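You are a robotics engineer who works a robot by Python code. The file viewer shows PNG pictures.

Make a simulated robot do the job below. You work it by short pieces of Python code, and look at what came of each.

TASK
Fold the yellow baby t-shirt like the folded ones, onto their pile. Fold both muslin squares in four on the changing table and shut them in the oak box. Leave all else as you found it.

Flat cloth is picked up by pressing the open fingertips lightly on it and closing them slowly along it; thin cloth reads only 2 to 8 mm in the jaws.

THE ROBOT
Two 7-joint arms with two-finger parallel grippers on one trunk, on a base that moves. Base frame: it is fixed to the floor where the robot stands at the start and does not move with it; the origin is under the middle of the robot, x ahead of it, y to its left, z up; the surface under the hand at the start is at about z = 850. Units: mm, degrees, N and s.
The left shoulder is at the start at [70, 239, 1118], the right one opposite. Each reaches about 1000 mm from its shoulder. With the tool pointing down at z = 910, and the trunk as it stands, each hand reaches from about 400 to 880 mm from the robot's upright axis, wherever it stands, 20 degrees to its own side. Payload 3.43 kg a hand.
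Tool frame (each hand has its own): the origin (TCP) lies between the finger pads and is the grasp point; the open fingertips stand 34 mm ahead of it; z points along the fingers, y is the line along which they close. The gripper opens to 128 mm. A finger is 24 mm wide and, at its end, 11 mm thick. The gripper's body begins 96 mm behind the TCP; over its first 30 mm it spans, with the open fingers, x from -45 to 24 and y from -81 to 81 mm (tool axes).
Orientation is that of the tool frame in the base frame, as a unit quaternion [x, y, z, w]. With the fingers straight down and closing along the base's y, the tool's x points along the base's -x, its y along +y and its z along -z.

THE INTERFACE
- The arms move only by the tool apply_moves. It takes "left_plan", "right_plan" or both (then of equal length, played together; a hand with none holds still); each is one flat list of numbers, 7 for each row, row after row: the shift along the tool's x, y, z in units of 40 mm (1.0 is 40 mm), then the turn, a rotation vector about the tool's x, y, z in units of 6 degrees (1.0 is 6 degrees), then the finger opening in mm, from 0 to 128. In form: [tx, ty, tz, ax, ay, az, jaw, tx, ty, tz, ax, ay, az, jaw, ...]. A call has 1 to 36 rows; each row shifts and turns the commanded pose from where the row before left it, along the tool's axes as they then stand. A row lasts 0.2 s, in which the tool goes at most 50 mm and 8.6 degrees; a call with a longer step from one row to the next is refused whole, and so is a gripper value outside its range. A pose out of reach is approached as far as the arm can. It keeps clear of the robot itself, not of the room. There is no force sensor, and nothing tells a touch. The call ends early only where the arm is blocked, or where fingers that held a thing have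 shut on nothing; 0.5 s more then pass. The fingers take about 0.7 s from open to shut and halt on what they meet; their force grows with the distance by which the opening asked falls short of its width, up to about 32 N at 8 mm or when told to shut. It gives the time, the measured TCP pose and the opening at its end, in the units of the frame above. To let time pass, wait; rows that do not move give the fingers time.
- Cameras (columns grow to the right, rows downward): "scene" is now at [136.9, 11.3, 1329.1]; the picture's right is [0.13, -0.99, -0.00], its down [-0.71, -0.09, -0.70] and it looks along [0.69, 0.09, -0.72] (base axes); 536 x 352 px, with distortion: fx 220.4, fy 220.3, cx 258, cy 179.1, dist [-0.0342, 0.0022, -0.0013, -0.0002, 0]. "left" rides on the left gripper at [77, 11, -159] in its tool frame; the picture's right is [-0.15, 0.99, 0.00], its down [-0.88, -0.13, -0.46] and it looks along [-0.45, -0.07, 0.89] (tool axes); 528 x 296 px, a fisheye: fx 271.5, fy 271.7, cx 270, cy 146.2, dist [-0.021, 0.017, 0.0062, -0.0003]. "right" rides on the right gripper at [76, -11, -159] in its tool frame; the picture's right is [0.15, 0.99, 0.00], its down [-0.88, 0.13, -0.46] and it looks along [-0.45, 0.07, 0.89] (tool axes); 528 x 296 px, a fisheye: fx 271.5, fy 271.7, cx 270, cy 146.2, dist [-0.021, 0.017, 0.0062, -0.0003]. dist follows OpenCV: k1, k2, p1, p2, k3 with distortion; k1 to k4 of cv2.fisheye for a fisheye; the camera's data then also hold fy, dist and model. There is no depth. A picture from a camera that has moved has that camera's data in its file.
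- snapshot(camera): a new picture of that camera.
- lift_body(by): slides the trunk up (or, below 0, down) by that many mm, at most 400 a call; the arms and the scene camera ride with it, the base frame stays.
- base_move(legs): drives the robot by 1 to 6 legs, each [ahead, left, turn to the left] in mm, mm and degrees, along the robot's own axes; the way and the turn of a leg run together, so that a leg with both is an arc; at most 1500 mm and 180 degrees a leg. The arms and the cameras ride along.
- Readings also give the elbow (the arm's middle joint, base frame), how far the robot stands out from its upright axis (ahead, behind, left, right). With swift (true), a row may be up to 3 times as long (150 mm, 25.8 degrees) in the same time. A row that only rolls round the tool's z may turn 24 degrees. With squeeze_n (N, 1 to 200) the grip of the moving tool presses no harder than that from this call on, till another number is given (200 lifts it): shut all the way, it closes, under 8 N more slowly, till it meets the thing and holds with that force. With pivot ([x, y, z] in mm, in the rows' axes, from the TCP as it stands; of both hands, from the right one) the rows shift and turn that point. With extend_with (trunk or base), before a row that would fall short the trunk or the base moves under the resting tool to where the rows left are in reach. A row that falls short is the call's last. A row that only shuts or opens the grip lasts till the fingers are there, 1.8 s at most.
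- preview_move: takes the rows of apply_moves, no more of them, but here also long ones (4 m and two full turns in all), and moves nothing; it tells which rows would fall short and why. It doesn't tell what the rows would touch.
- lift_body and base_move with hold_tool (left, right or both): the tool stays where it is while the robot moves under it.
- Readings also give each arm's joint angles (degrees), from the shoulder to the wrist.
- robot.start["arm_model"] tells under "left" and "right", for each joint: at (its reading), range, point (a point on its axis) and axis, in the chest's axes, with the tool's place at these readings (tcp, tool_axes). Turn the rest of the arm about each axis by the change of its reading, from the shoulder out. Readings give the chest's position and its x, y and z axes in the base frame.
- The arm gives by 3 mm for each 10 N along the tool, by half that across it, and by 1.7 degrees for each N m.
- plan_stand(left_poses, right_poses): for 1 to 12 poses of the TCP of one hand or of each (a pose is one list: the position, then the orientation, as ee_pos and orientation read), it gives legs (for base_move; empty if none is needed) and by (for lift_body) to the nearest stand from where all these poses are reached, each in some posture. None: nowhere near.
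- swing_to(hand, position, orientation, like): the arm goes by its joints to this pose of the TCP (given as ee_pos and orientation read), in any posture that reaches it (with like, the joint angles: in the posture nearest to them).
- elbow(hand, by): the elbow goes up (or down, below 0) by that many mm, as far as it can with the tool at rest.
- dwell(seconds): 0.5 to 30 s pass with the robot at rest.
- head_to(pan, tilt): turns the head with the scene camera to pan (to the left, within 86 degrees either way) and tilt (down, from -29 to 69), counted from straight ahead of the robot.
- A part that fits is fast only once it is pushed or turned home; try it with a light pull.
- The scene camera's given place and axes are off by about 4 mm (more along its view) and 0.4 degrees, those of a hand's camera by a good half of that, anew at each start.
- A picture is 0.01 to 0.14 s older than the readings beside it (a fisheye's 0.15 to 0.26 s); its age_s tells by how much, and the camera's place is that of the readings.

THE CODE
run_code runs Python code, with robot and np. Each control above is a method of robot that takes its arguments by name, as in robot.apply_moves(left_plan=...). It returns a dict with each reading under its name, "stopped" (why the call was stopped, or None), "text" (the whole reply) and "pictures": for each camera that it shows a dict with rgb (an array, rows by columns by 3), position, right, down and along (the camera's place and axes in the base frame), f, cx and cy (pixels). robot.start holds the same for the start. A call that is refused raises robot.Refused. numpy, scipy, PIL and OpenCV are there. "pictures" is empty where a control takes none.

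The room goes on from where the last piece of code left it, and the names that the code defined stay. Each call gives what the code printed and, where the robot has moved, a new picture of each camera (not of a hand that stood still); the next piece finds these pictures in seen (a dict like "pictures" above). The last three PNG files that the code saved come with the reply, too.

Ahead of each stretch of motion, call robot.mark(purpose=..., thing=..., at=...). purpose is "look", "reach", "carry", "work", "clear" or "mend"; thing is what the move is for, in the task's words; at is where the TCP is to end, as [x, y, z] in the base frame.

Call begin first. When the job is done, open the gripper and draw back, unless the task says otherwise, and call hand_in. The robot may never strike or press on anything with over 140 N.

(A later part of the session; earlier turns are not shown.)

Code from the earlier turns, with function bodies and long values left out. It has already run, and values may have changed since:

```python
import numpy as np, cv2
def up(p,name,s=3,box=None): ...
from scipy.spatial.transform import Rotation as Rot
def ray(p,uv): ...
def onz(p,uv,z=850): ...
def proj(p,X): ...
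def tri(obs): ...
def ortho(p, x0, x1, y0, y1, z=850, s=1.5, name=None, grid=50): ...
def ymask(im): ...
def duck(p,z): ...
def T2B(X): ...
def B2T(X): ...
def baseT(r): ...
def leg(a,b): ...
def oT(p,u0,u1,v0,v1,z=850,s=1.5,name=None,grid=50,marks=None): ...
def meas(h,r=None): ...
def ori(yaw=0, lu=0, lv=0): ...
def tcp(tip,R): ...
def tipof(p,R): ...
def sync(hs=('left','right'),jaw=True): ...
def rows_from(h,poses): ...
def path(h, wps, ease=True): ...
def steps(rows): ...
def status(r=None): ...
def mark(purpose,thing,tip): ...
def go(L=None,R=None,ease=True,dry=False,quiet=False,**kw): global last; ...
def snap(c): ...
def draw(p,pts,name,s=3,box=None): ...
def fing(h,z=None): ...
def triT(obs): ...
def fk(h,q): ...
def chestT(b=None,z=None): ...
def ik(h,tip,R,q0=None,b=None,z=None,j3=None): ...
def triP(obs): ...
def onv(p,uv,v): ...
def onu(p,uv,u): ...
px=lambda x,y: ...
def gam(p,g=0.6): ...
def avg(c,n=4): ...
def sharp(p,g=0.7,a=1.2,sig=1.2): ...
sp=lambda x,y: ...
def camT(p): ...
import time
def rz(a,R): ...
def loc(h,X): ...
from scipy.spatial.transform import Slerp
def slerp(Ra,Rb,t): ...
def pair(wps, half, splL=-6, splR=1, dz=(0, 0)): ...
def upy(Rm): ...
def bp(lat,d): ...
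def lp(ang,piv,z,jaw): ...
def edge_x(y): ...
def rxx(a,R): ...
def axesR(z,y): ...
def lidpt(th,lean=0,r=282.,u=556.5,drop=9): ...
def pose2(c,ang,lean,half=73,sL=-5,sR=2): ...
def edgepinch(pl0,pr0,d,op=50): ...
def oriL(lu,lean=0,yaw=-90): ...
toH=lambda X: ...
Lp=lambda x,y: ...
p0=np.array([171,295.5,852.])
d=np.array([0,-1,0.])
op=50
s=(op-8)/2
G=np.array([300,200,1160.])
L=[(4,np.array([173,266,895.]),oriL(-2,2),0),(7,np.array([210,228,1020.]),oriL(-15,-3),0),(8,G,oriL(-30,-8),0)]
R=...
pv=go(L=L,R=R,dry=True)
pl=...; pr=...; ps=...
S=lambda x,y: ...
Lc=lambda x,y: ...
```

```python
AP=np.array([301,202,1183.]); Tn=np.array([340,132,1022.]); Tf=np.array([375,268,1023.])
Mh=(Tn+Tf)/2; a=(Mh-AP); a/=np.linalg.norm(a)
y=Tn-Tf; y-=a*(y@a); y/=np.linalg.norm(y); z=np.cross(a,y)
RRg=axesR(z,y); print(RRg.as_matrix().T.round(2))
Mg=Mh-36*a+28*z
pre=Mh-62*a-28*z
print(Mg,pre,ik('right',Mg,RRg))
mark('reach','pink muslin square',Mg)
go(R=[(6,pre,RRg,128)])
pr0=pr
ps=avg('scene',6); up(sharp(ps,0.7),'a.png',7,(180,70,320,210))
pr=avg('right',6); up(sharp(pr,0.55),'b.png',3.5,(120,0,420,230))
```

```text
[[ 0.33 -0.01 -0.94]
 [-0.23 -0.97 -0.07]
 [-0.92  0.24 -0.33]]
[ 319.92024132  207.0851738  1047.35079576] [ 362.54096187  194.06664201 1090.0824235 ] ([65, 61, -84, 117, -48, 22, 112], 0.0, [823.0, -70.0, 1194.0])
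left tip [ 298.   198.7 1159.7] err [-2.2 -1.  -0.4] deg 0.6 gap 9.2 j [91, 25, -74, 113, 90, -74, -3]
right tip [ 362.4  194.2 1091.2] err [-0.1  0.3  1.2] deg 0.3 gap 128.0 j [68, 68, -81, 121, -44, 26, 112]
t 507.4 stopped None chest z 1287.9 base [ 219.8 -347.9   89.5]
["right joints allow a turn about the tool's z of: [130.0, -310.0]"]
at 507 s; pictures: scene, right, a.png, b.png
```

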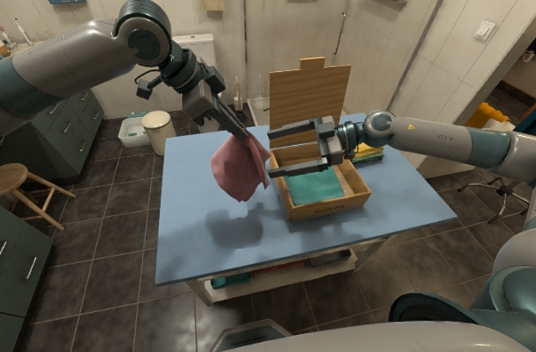

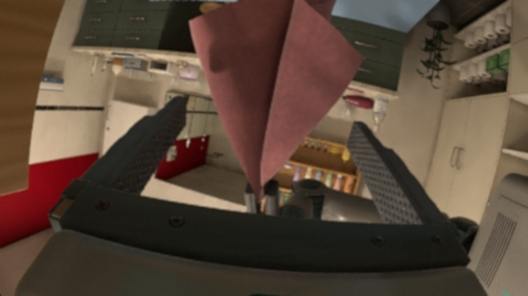

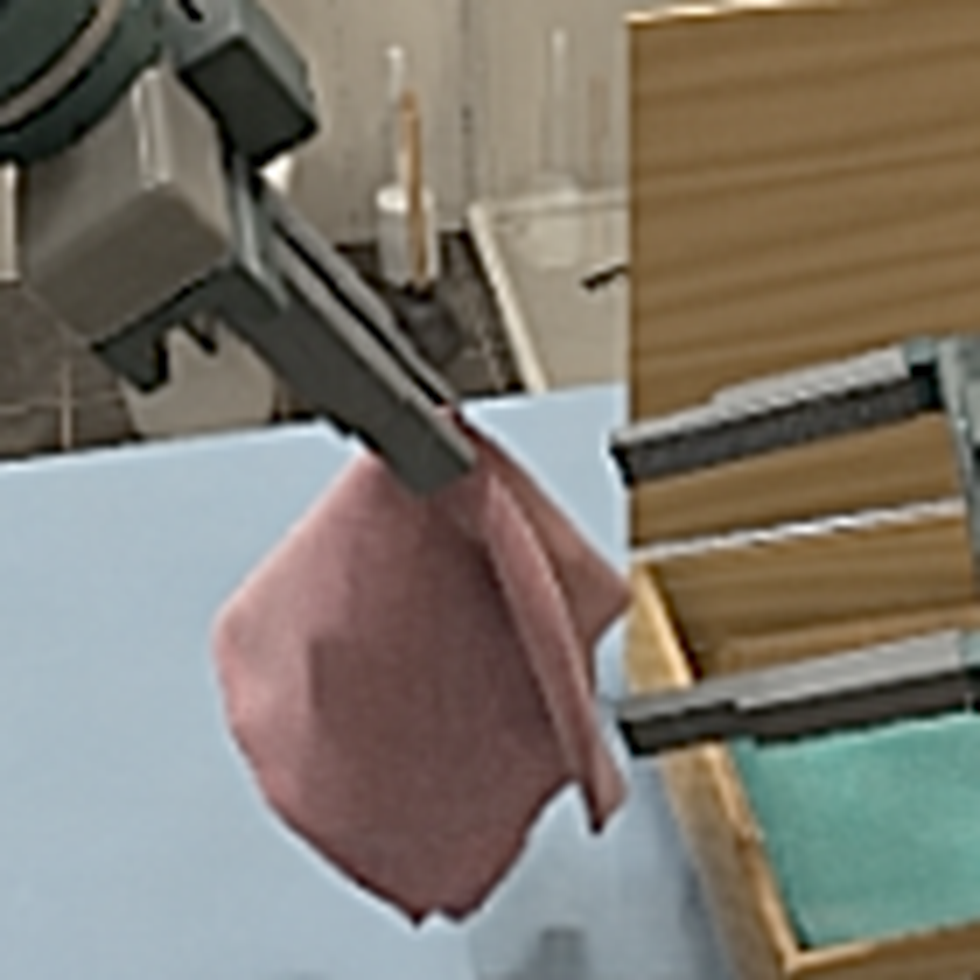

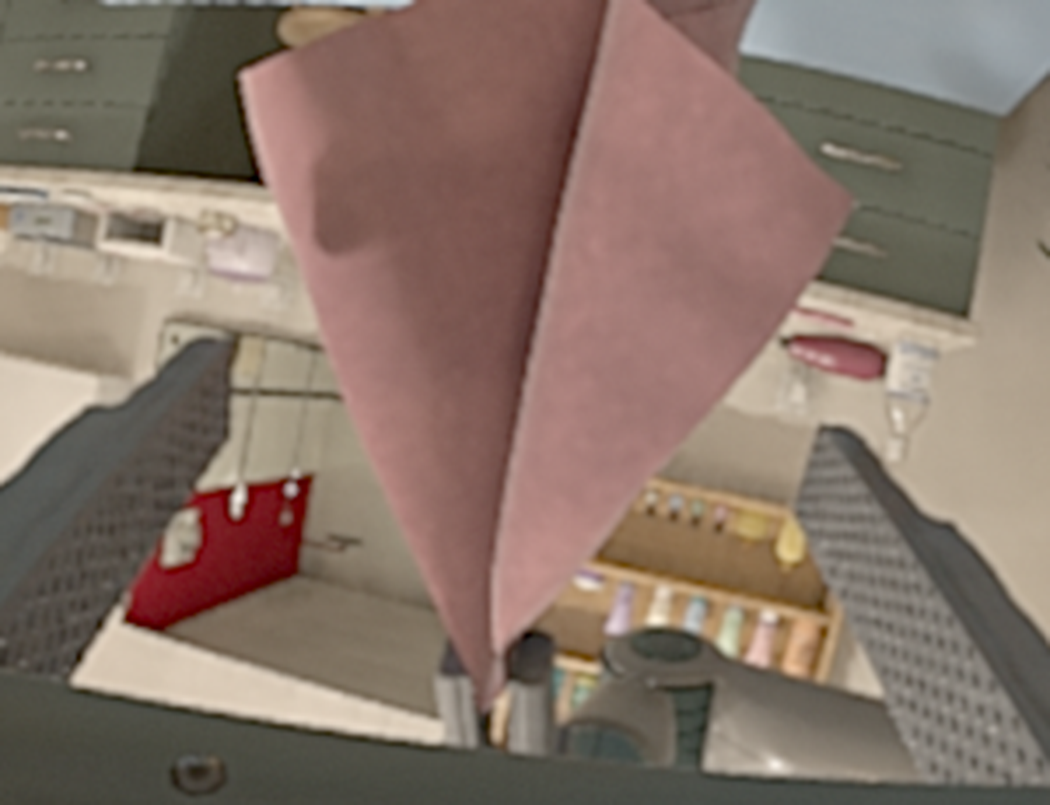

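```python
Lb=lambda x,y:(120+x/3.5-.5,y/3.5-.5)
toH=lambda X:RRg.inv().apply(X-Mg).round(0)
for nm,obs in [('near',[(pr,Lb(852,203)),(pr0,Lc(662,552)),(pl,Lc(197,285)),(ps,S(597,833))]),('far',[(pr,Lb(241,75)),(pr0,Lc(222,468)),(pl,Lc(638,262))]),('far s',[(pr,Lb(241,75)),(ps,S(628,595))])]:
    X,e=triP(obs); print(nm,X,toH(X),np.round(e,1).tolist())
c=camT(pr)
def onH(uv,zz):
    d=RRg.inv().apply(ray(c,uv)[0]); o=RRg.inv().apply(c['position']-Mg); return (o+d*(zz-o[2])/d[2]).round(0)
for q in [(241,75),(265,180),(305,300),(345,400),(400,520),(852,203),(800,295),(735,385),(665,465),(590,555)]:
    print(q,onH(Lb(*q),-28))
```

```text
near [ 340.5  131.3 1022.3] [ 31.  71. -29.] [[-0.3, -0.9], [0.7, 0.1], [0.1, 0.4], [-0.3, -0.2]]
far [ 376.3  270.3 1022.8] [ 41. -73. -29.] [[4.0, -1.1], [-2.8, 0.3], [-0.1, 0.8]]
far s [ 387.6  262.2 1023.4] [ 44. -67. -41.] [[6.5, -4.5], [0.1, -2.0]]
(241, 75) [ 40. -76. -28.]
(265, 180) [ 15. -68. -28.]
(305, 300) [-14. -56. -28.]
(345, 400) [-38. -44. -28.]
(400, 520) [-70. -27. -28.]
(852, 203) [ 31.  71. -28.]
(800, 295) [  5.  63. -28.]
(735, 385) [-20.  52. -28.]
(665, 465) [-45.  39. -28.]
(590, 555) [-74.  24. -28.]
at 507 s; pictures: none, as the robot has not moved
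```

```python
H=lambda x,y,z_:Mg+RRg.apply([x,y,z_])
Mg2=H(-2,-1,4)
mark('reach','pink muslin square',Mg2)
go(R=[(2,H(-34,-1,-38),None,128),(3,H(-32,-1,0),None,128),(3,H(-12,-1,5),None,126),(2,Mg2,None,112)],quiet=True)
go(R=[(10,None,None,14),(1,None,None,5),(2,None,None,0)],ease=False)
ps=avg('scene',6); up(sharp(ps,0.7),'a.png',7,(180,70,320,210))
pr=avg('right',6); up(sharp(pr,0.55),'b.png',3.5,(120,0,420,230))
pl=avg('left',6); up(sharp(pl,0.6),'c.png',4,(150,0,400,230))
```

```text
["right joints allow a turn about the tool's z of: [150.0, -310.0]"]
left tip [ 297.9  198.8 1159.7] err [-2.3 -1.  -0.4] deg 0.6 gap 9.2 j [91, 25, -74, 113, 90, -74, -3]
right tip [ 315.5  209.  1048.9] err [-0.3  0.1  0.8] deg 0.3 gap 3.3 j [67, 61, -85, 118, -50, 21, 114]
t 514.8 stopped None chest z 1287.9 base [ 219.8 -347.9   89.5]
["right joints allow a turn about the tool's z of: [150.0, -310.0]"]
at 517 s; pictures: scene, right, a.png, b.png, c.png
```

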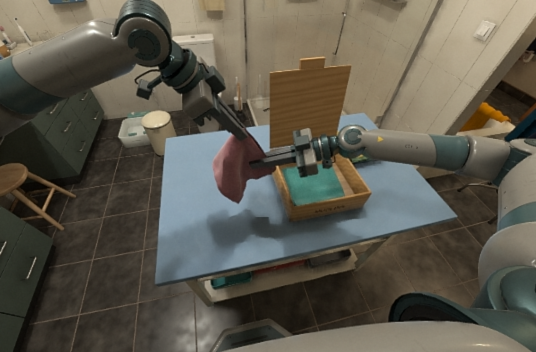

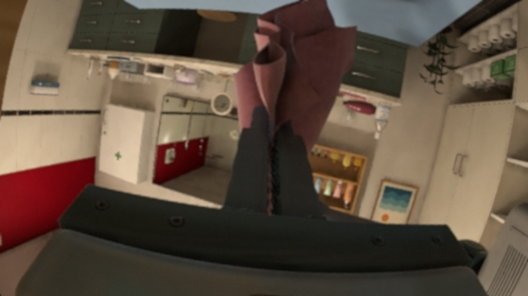

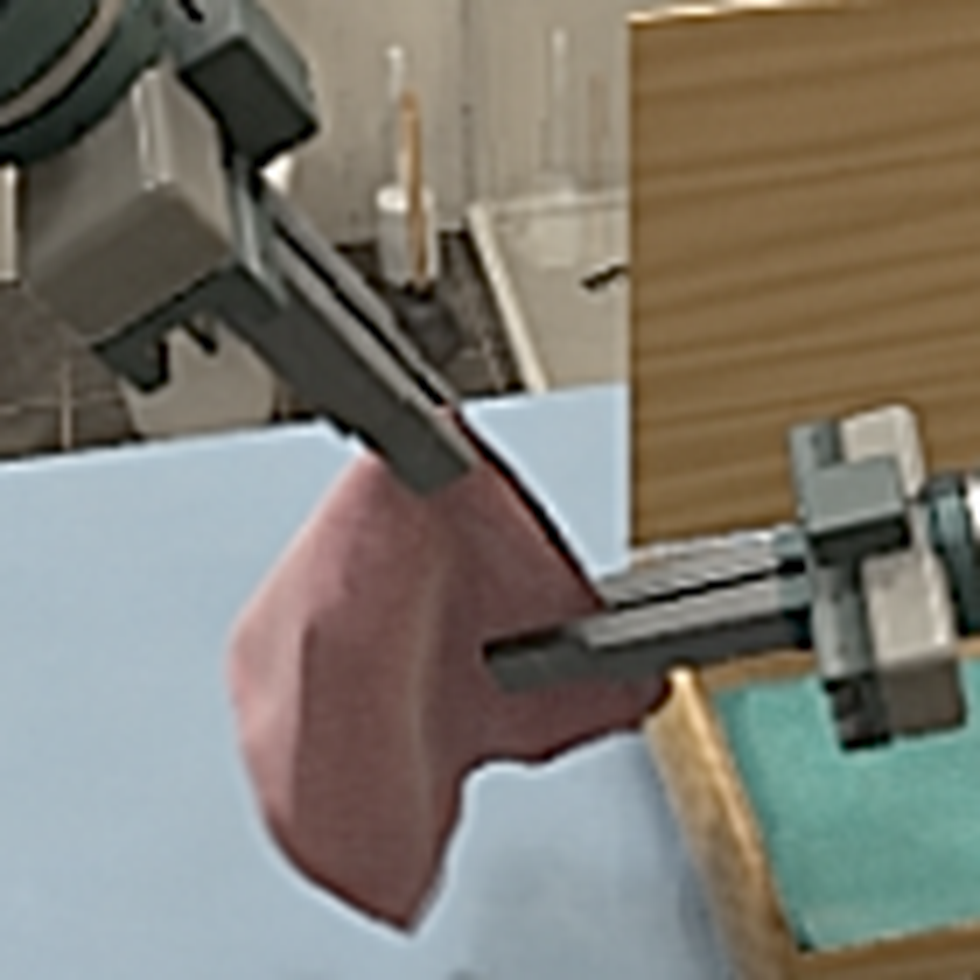

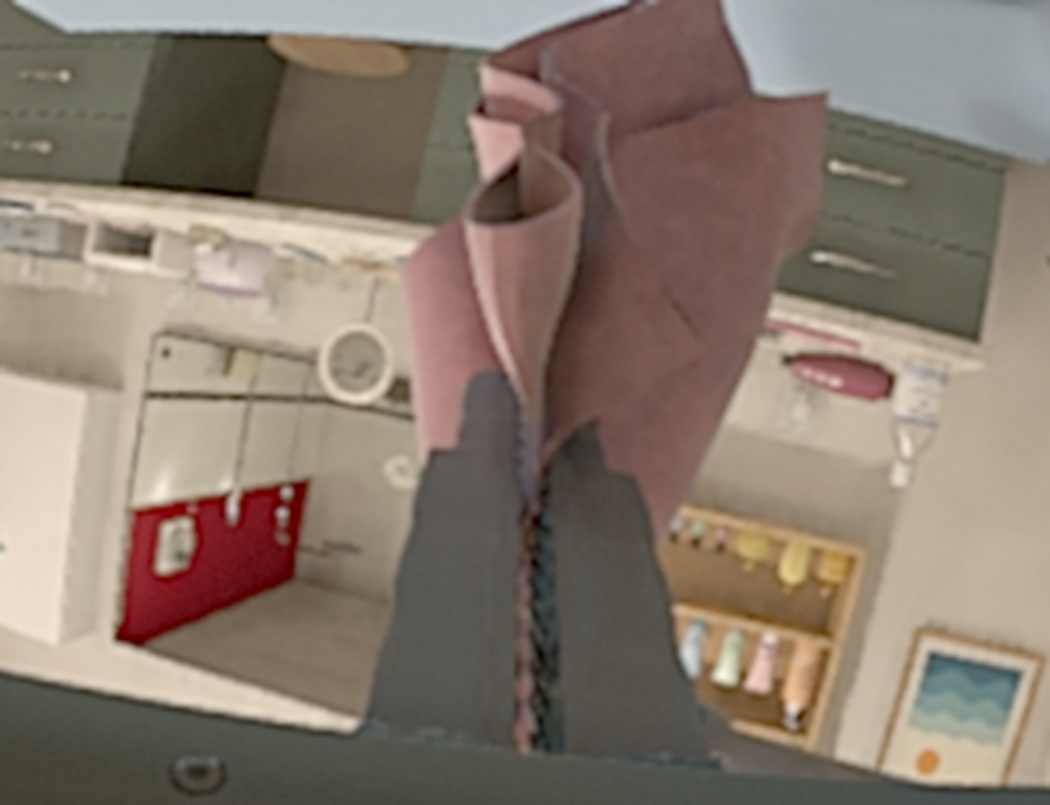

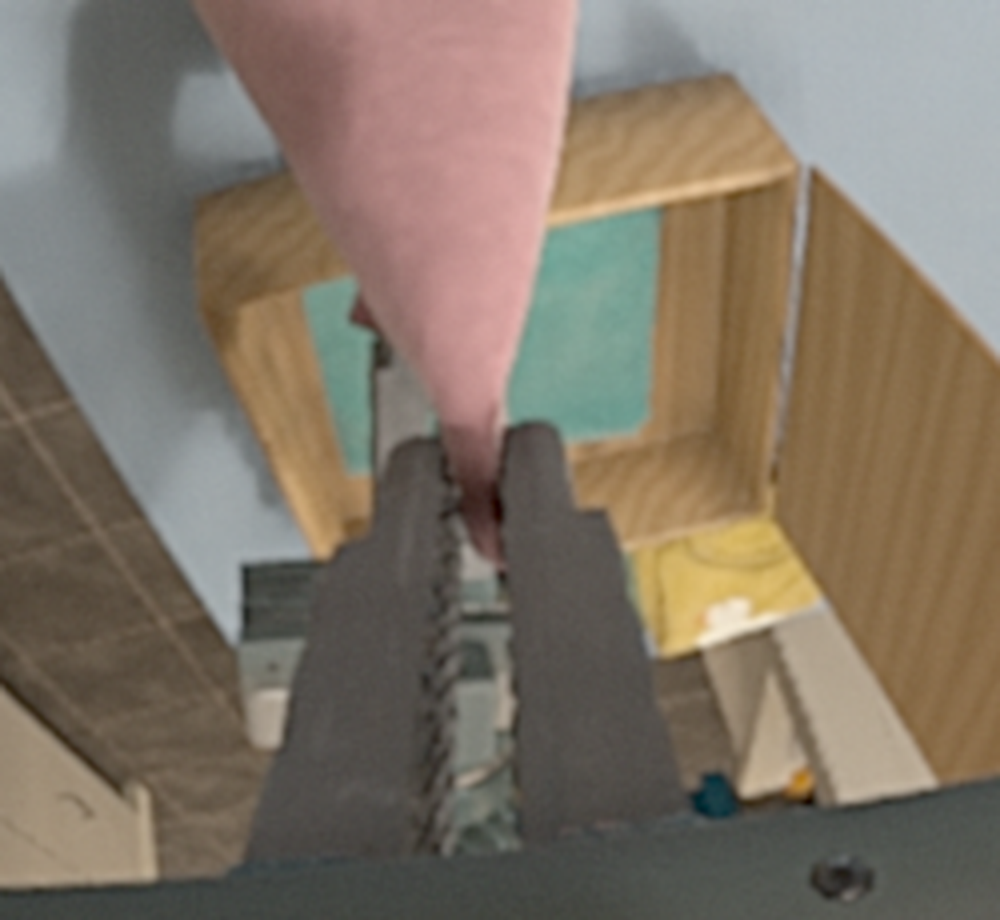

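```python
pr=avg('right',10); up(sharp(pr,0.45,1.5,1.0),'b.png',9,(225,0,345,130))
ps=avg('scene',10); up(sharp(ps,0.5,1.5,1.0),'a.png',14,(205,130,285,210))
```

```text
at 517 s; pictures: b.png, a.png
```

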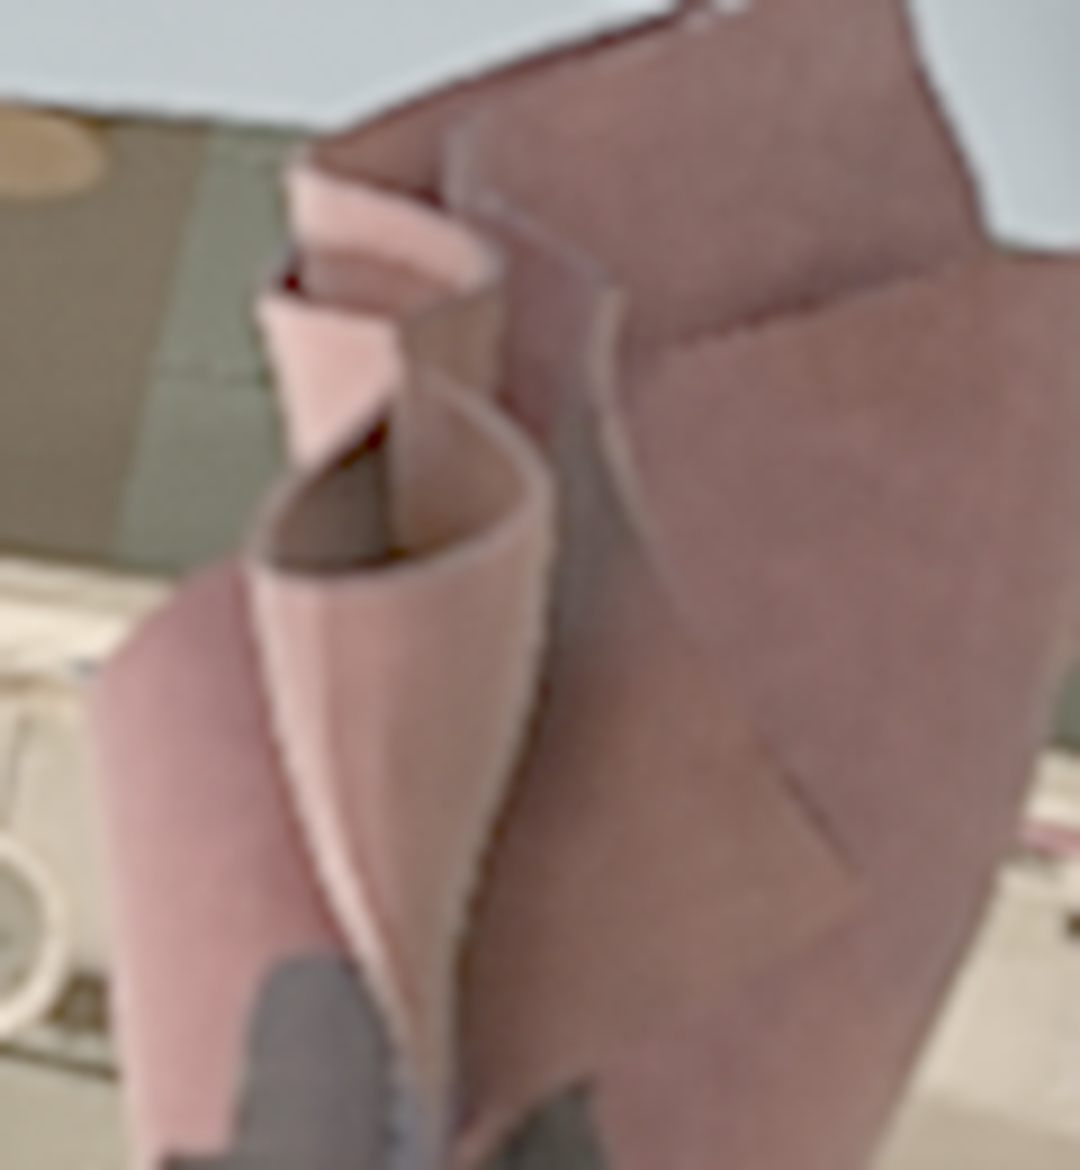

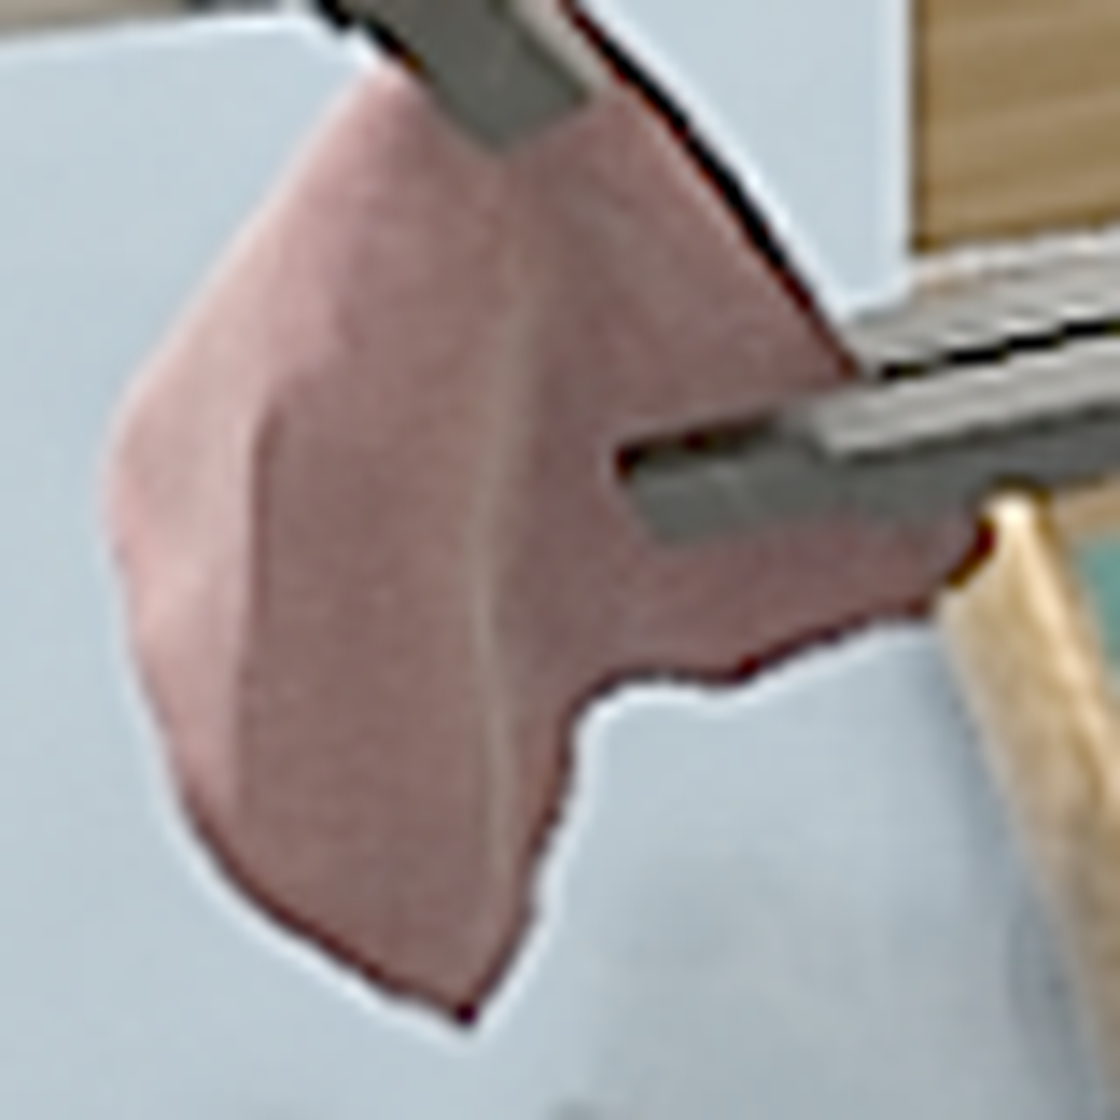

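```python
mark('mend','pink muslin square',H(-30,-1,-52))
go(R=[(3,H(-6,-8,-10),None,44),(5,H(-30,-1,-52),None,128)])
time.sleep(1.5)
ps=avg('scene',6); up(sharp(ps,0.6),'a.png',7,(180,70,320,210))
pr=avg('right',6); up(sharp(pr,0.5),'b.png',3.5,(120,0,420,230))
pl=avg('left',6); up(sharp(pl,0.6),'c.png',4,(150,0,400,230))
```

```text
left tip [ 297.9  198.8 1159.7] err [-2.3 -1.  -0.4] deg 0.6 gap 9.2 j [91, 25, -74, 113, 90, -74, -3]
right tip [ 358.1  195.6 1093.5] err [ 0.3 -0.3  1. ] deg 0.5 gap 127.6 j [69, 68, -82, 121, -46, 26, 114]
t 519.8 stopped None chest z 1287.9 base [ 219.8 -347.9   89.5]
["right joints allow a turn about the tool's z of: [130.0, -310.0]"]
at 520 s; pictures: scene, right, a.png, b.png, c.png
```

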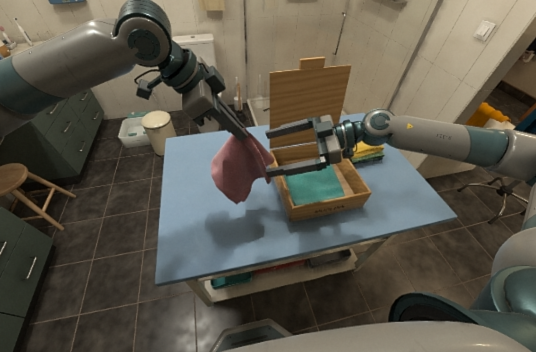

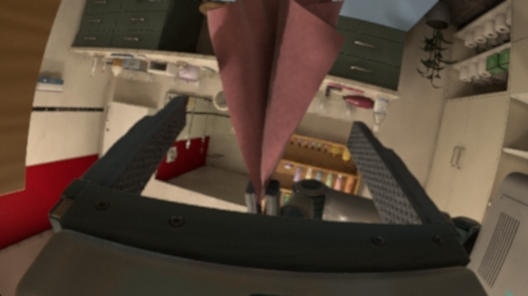

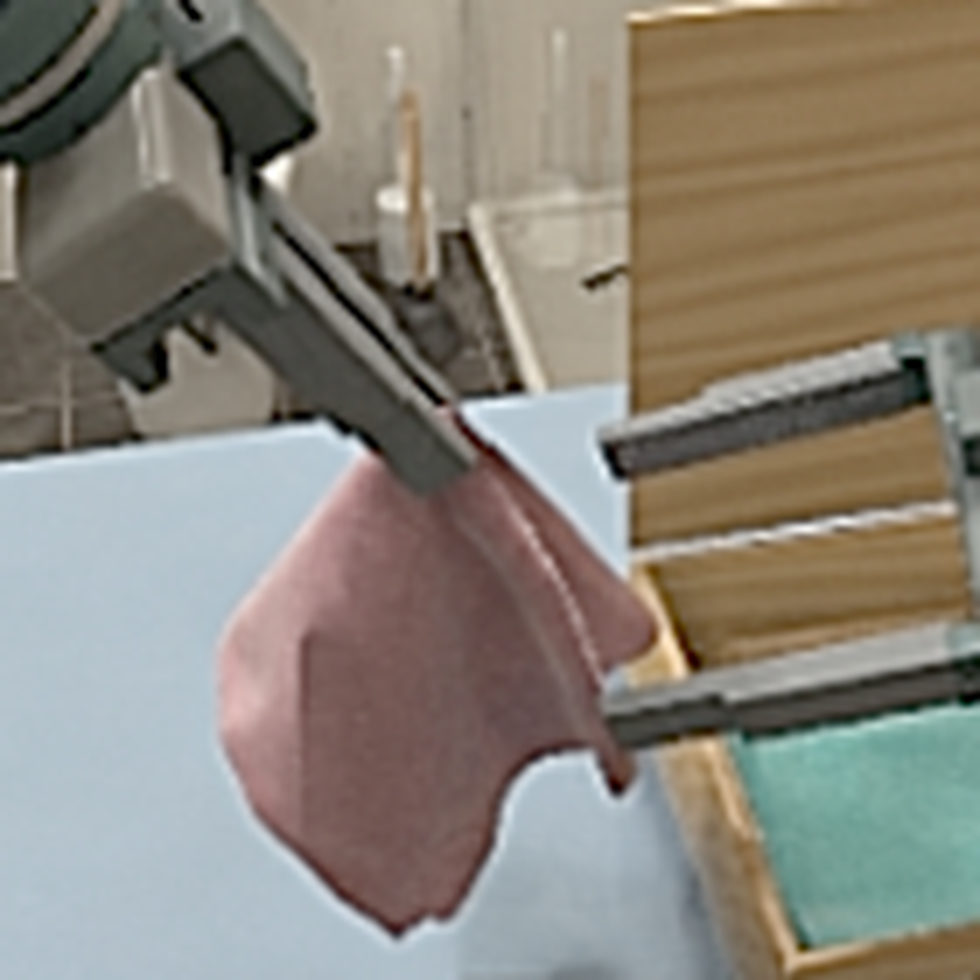

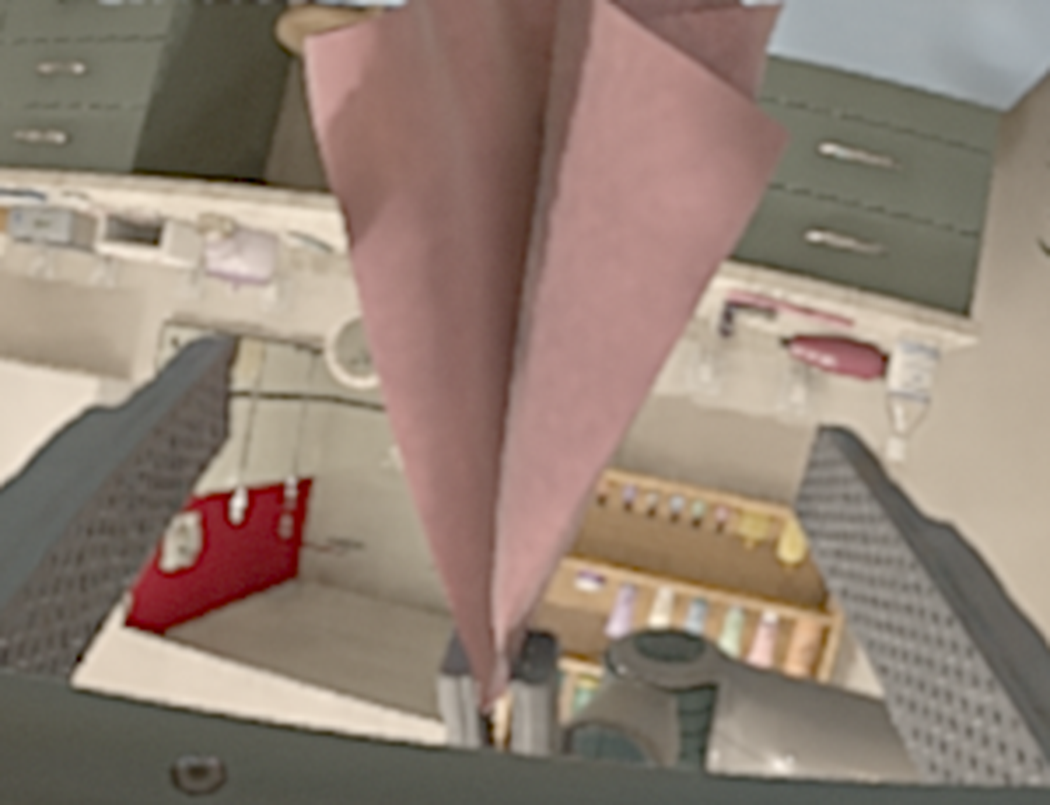

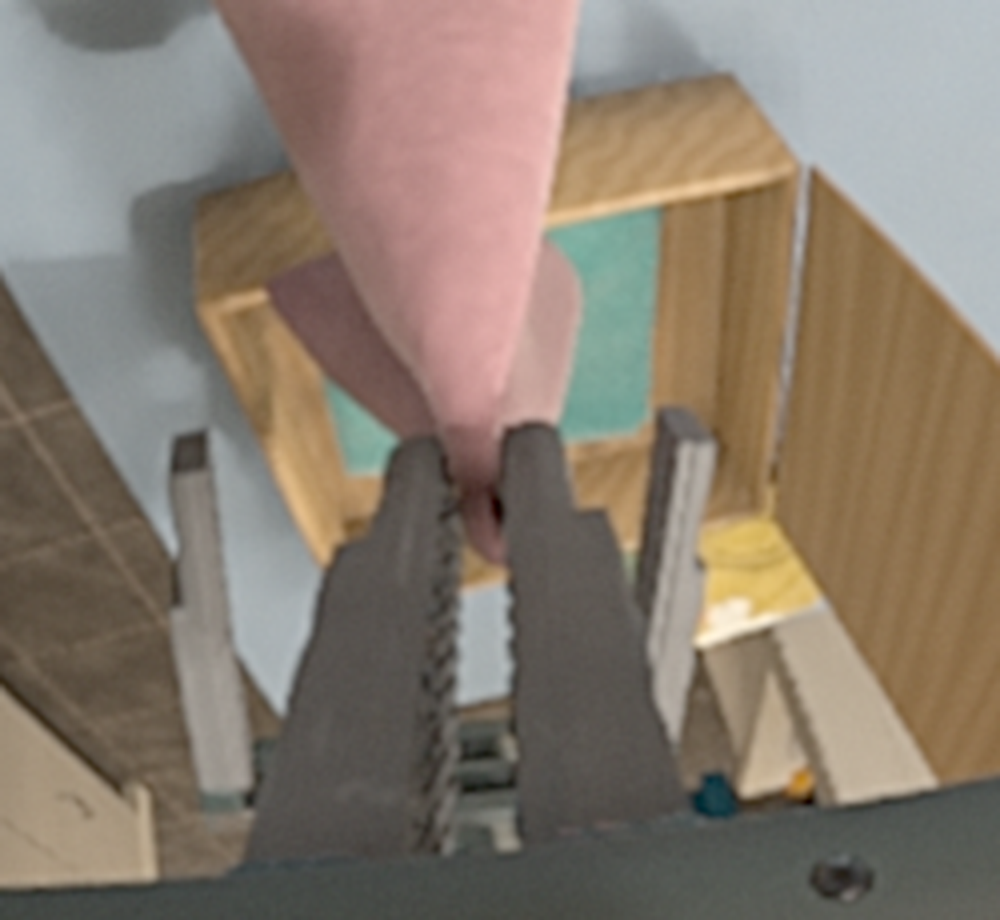

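```python
for nm,obs in [('near',[(pr,Lb(790,135)),(pl,Lc(268,287)),(ps,S(618,798))]),('far',[(pr,Lb(305,40)),(pl,Lc(582,295))]),('far s',[(pr,Lb(335,32)),(ps,S(660,635))])]:
    X,e=triP(obs); print(nm,X,toH(X),np.round(e,1).tolist(),round(np.linalg.norm(X-AP)))
c=camT(pr)
for q in [(305,40),(335,190),(370,340),(420,510),(790,135),(725,265),(655,395),(580,515),(597,0)]:
    print(q,onH(Lb(*q),-42))
```

```text
near [ 353.9  150.4 1016.9] [ 41.  49. -35.] [[-0.1, -1.0], [-0.4, 0.7], [-0.3, -0.1]] 182
far [ 386.4  251.6 1021.3] [ 46. -57. -42.] [[1.4, -0.4], [0.8, 0.2]] 189
far s [ 395.3  238.  1019.4] [ 51. -45. -53.] [[6.2, -4.0], [-0.1, -1.7]] 192
(305, 40) [ 46. -58. -42.]
(335, 190) [ 13. -48. -42.]
(370, 340) [-20. -37. -42.]
(420, 510) [-61. -22. -42.]
(790, 135) [ 40.  48. -42.]
(725, 265) [  9.  39. -42.]
(655, 395) [-24.  29. -42.]
(580, 515) [-57.  17. -42.]
(597, 0) [ 61.   2. -42.]
at 520 s; pictures: none, as the robot has not moved
```

```python
mark('mend','pink muslin square',H(10,-4,-22))
go(R=[(3,H(-6,-4,-24),None,122),(3,H(5,-4,16),None,112)],quiet=True)
go(R=[(2,H(6,-4,14),None,94),(3,H(8,-4,-2),None,78),(4,H(10,-4,-14),None,50)],ease=False)
ps=avg('scene',6); up(sharp(ps,0.6),'a.png',7,(180,70,320,210))
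pr=avg('right',6); up(sharp(pr,0.5),'b.png',3.5,(120,0,420,230))
```

```text
["right joints allow a turn about the tool's z of: [160.0, -300.0]"]
left tip [ 297.9  198.7 1159.8] err [-2.3 -1.1 -0.3] deg 0.6 gap 9.2 j [91, 25, -74, 113, 90, -74, -3]
right tip [ 336.8  206.4 1043.6] err [-0.1 -0.9  1. ] deg 0.4 gap 50.0 j [64, 63, -83, 117, -47, 23, 110]
t 523.8 stopped None chest z 1287.9 base [ 219.8 -347.9   89.5]
["right joints allow a turn about the tool's z of: [150.0, -300.0]"]
at 525 s; pictures: scene, right, a.png, b.png
```

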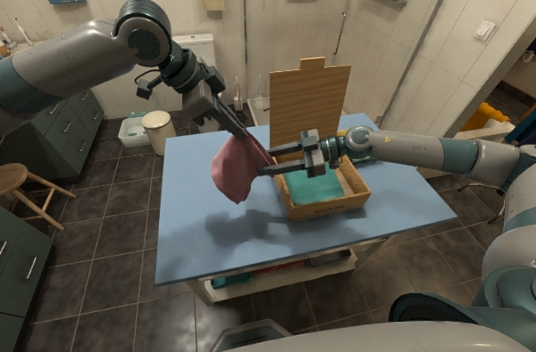

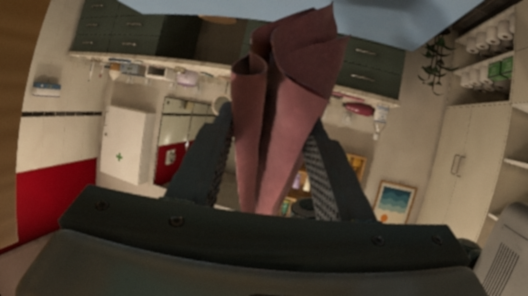

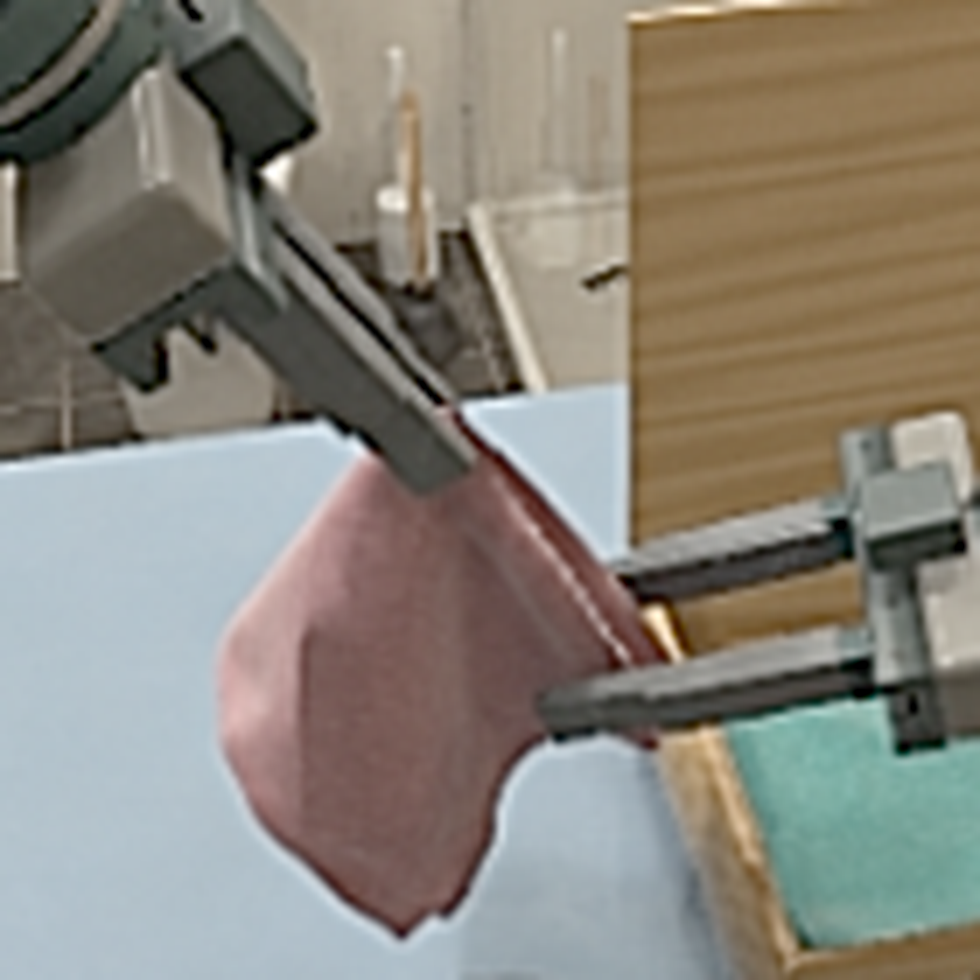

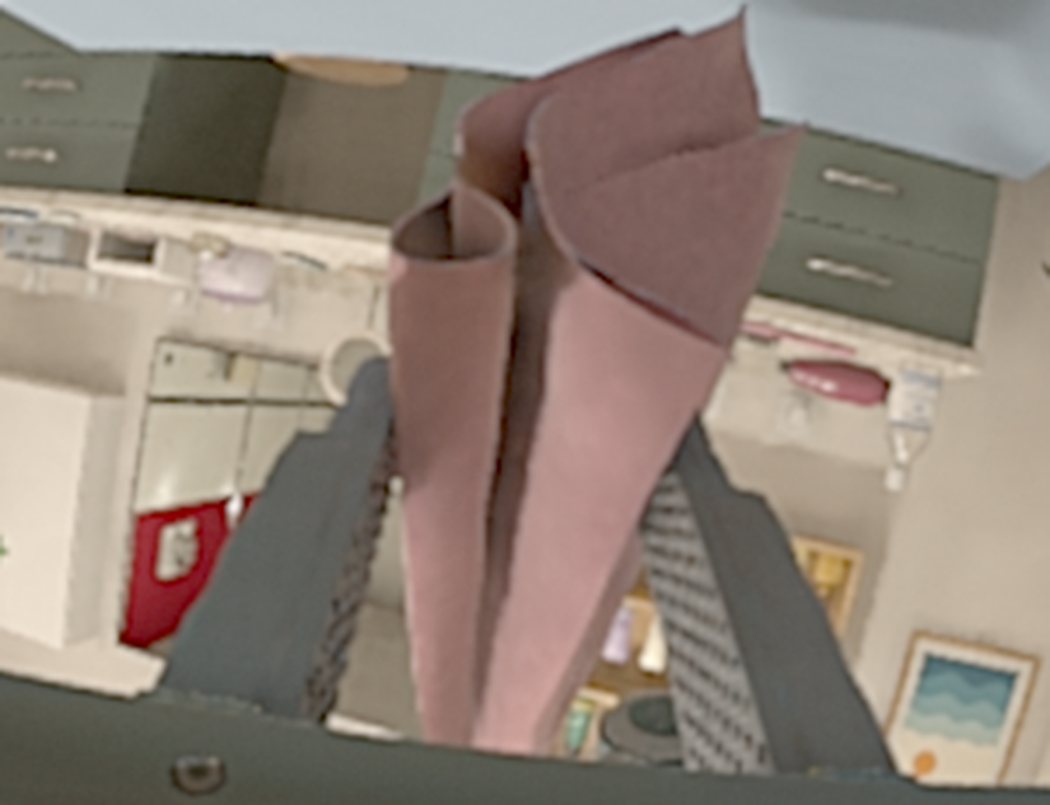

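```python
Mg2=H(10,-4,-19)
go(R=[(3,H(10,-4,-18),None,32),(3,Mg2,None,14),(1,None,None,5),(2,None,None,0)],ease=False)
ps=avg('scene',6); up(sharp(ps,0.6),'a.png',7,(180,70,320,210))
pr=avg('right',6); up(sharp(pr,0.5),'b.png',5,(170,0,380,200))
```

```text
left tip [ 297.9  198.8 1159.7] err [-2.3 -1.  -0.4] deg 0.6 gap 9.2 j [91, 25, -74, 113, 90, -74, -3]
right tip [ 341.4  205.8 1044.8] err [-0.1 -0.2  0.5] deg 0.6 gap 3.3 j [64, 64, -82, 117, -46, 24, 109]
t 527.9 stopped None chest z 1287.9 base [ 219.8 -347.9   89.5]
["right joints allow a turn about the tool's z of: [150.0, -300.0]"]
at 528 s; pictures: scene, right, a.png, b.png
```

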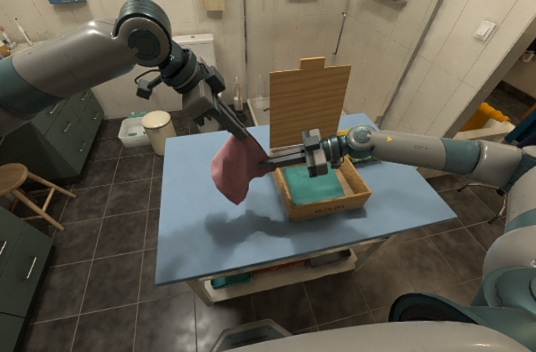

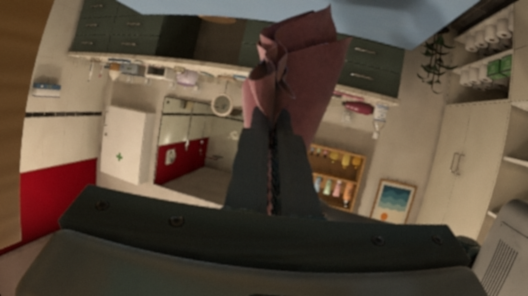

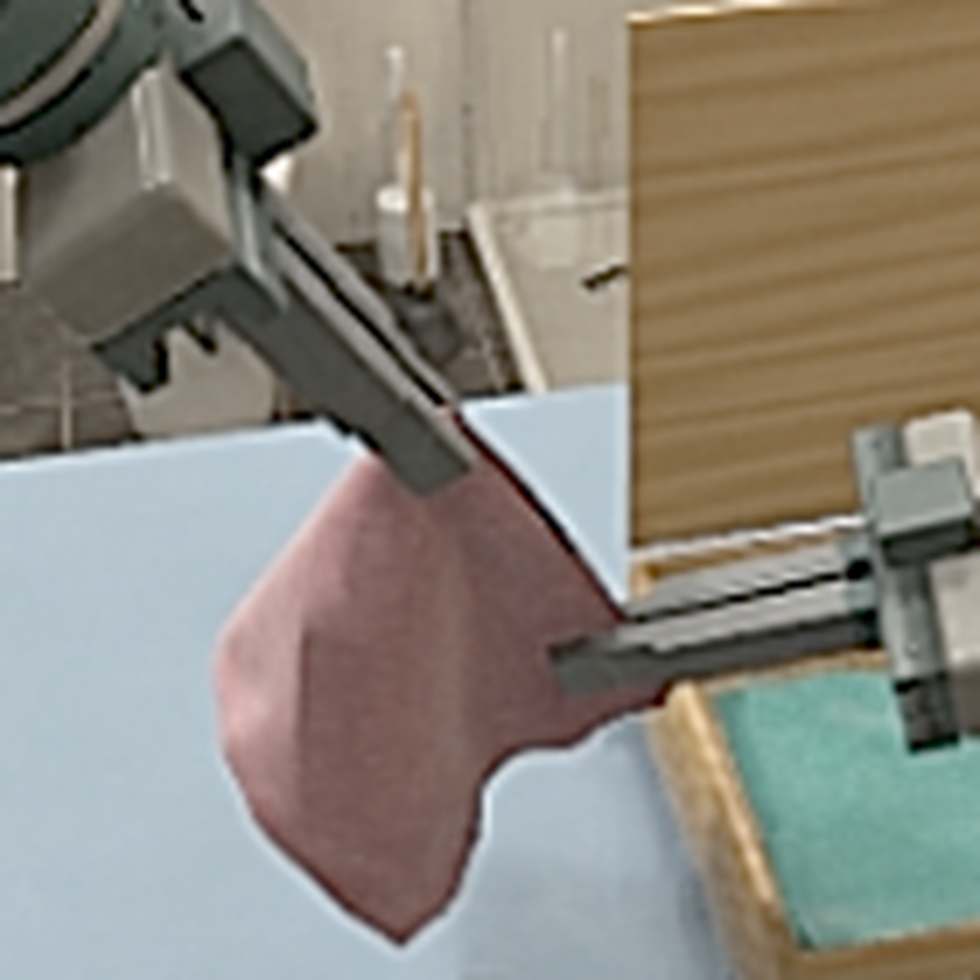

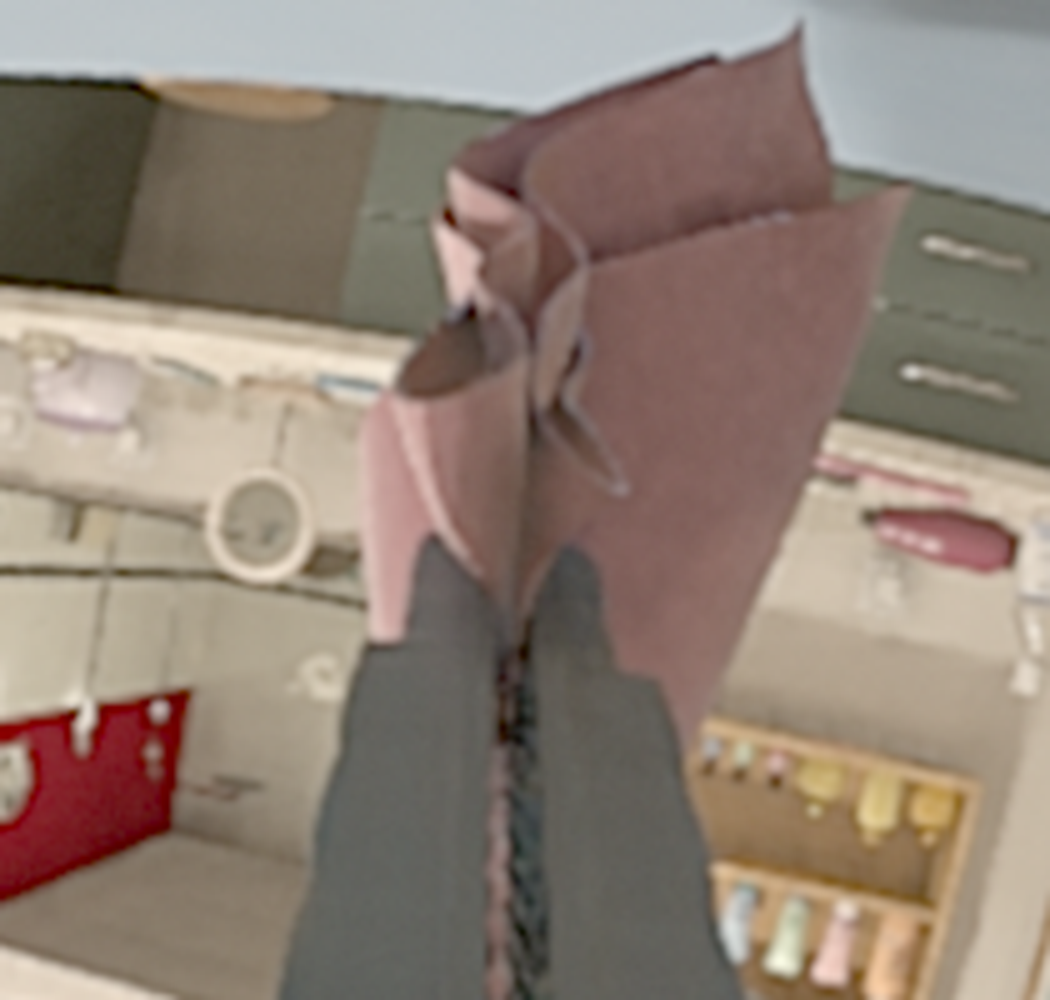

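```python
rel=RRg.inv().apply(G-Mg2); print(rel)
RRf=oriL(9,-10,-270)
rel1=np.array([rel[0]+1.5,0,rel[2]])
sl=Slerp([0,1],Rot.concatenate([RRg,RRf]))
L=[];R=[]
for n,s,g in [(3,.25,(300,200,1172)),(3,.5,(306,203,1182)),(3,.75,(342,215,1180)),(3,.95,(415,235,1166)),(4,1,(490,255,1150))]:
    g=np.array(g,float); Rr=sl(s); r_=rel+(rel1-rel)*s
    R.append((n,g-Rr.apply(r_),Rr,0)); L.append((n,g,oriL(-30-25*s,-8-2*s),0))
print(R[-1][1])
pv=go(L=L,R=R,dry=True)
if 'every row' in pv['text']:
    mark('carry','pink muslin square',R[-1][1])
    go(L=L,R=R)
    time.sleep(1)
    ps=avg('scene',6); up(sharp(ps,0.6),'a.png',8,(260,70,380,190))
    pl=avg('left',6); up(sharp(pl,0.6),'b.png',4,(150,0,400,230))
    pr=avg('right',6); up(sharp(pr,0.6),'c.png',4,(150,0,400,230))
```

```text
[-122.78110678    7.74024186   -1.08211798]
[ 609.61865455  258.48014223 1130.26313262]
[(np.float64(27.9), np.float64(2.1), 16), (np.float64(28.4), np.float64(5.2), 16)] 1.0
every row is in reach
left tip [ 489.   252.9 1150.5] err [-1.2 -2.   0.3] deg 0.6 gap 4.1 j [78, 9, -71, 94, 80, -51, -14]
right tip [ 609.3  258.9 1131.4] err [-0.4  0.6  1.2] deg 0.5 gap 3.3 j [110, 63, -101, 103, -79, 82, 128]
t 532.1 stopped None chest z 1288.6 base [ 219.8 -347.9   89.5]
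["left joints allow a turn about the tool's z of: [150.0, -200.0]", "right joints allow a turn about the tool's z of: [40.0, -300.0]"]
at 533 s; pictures: scene, right, left, a.png, b.png, c.png
```

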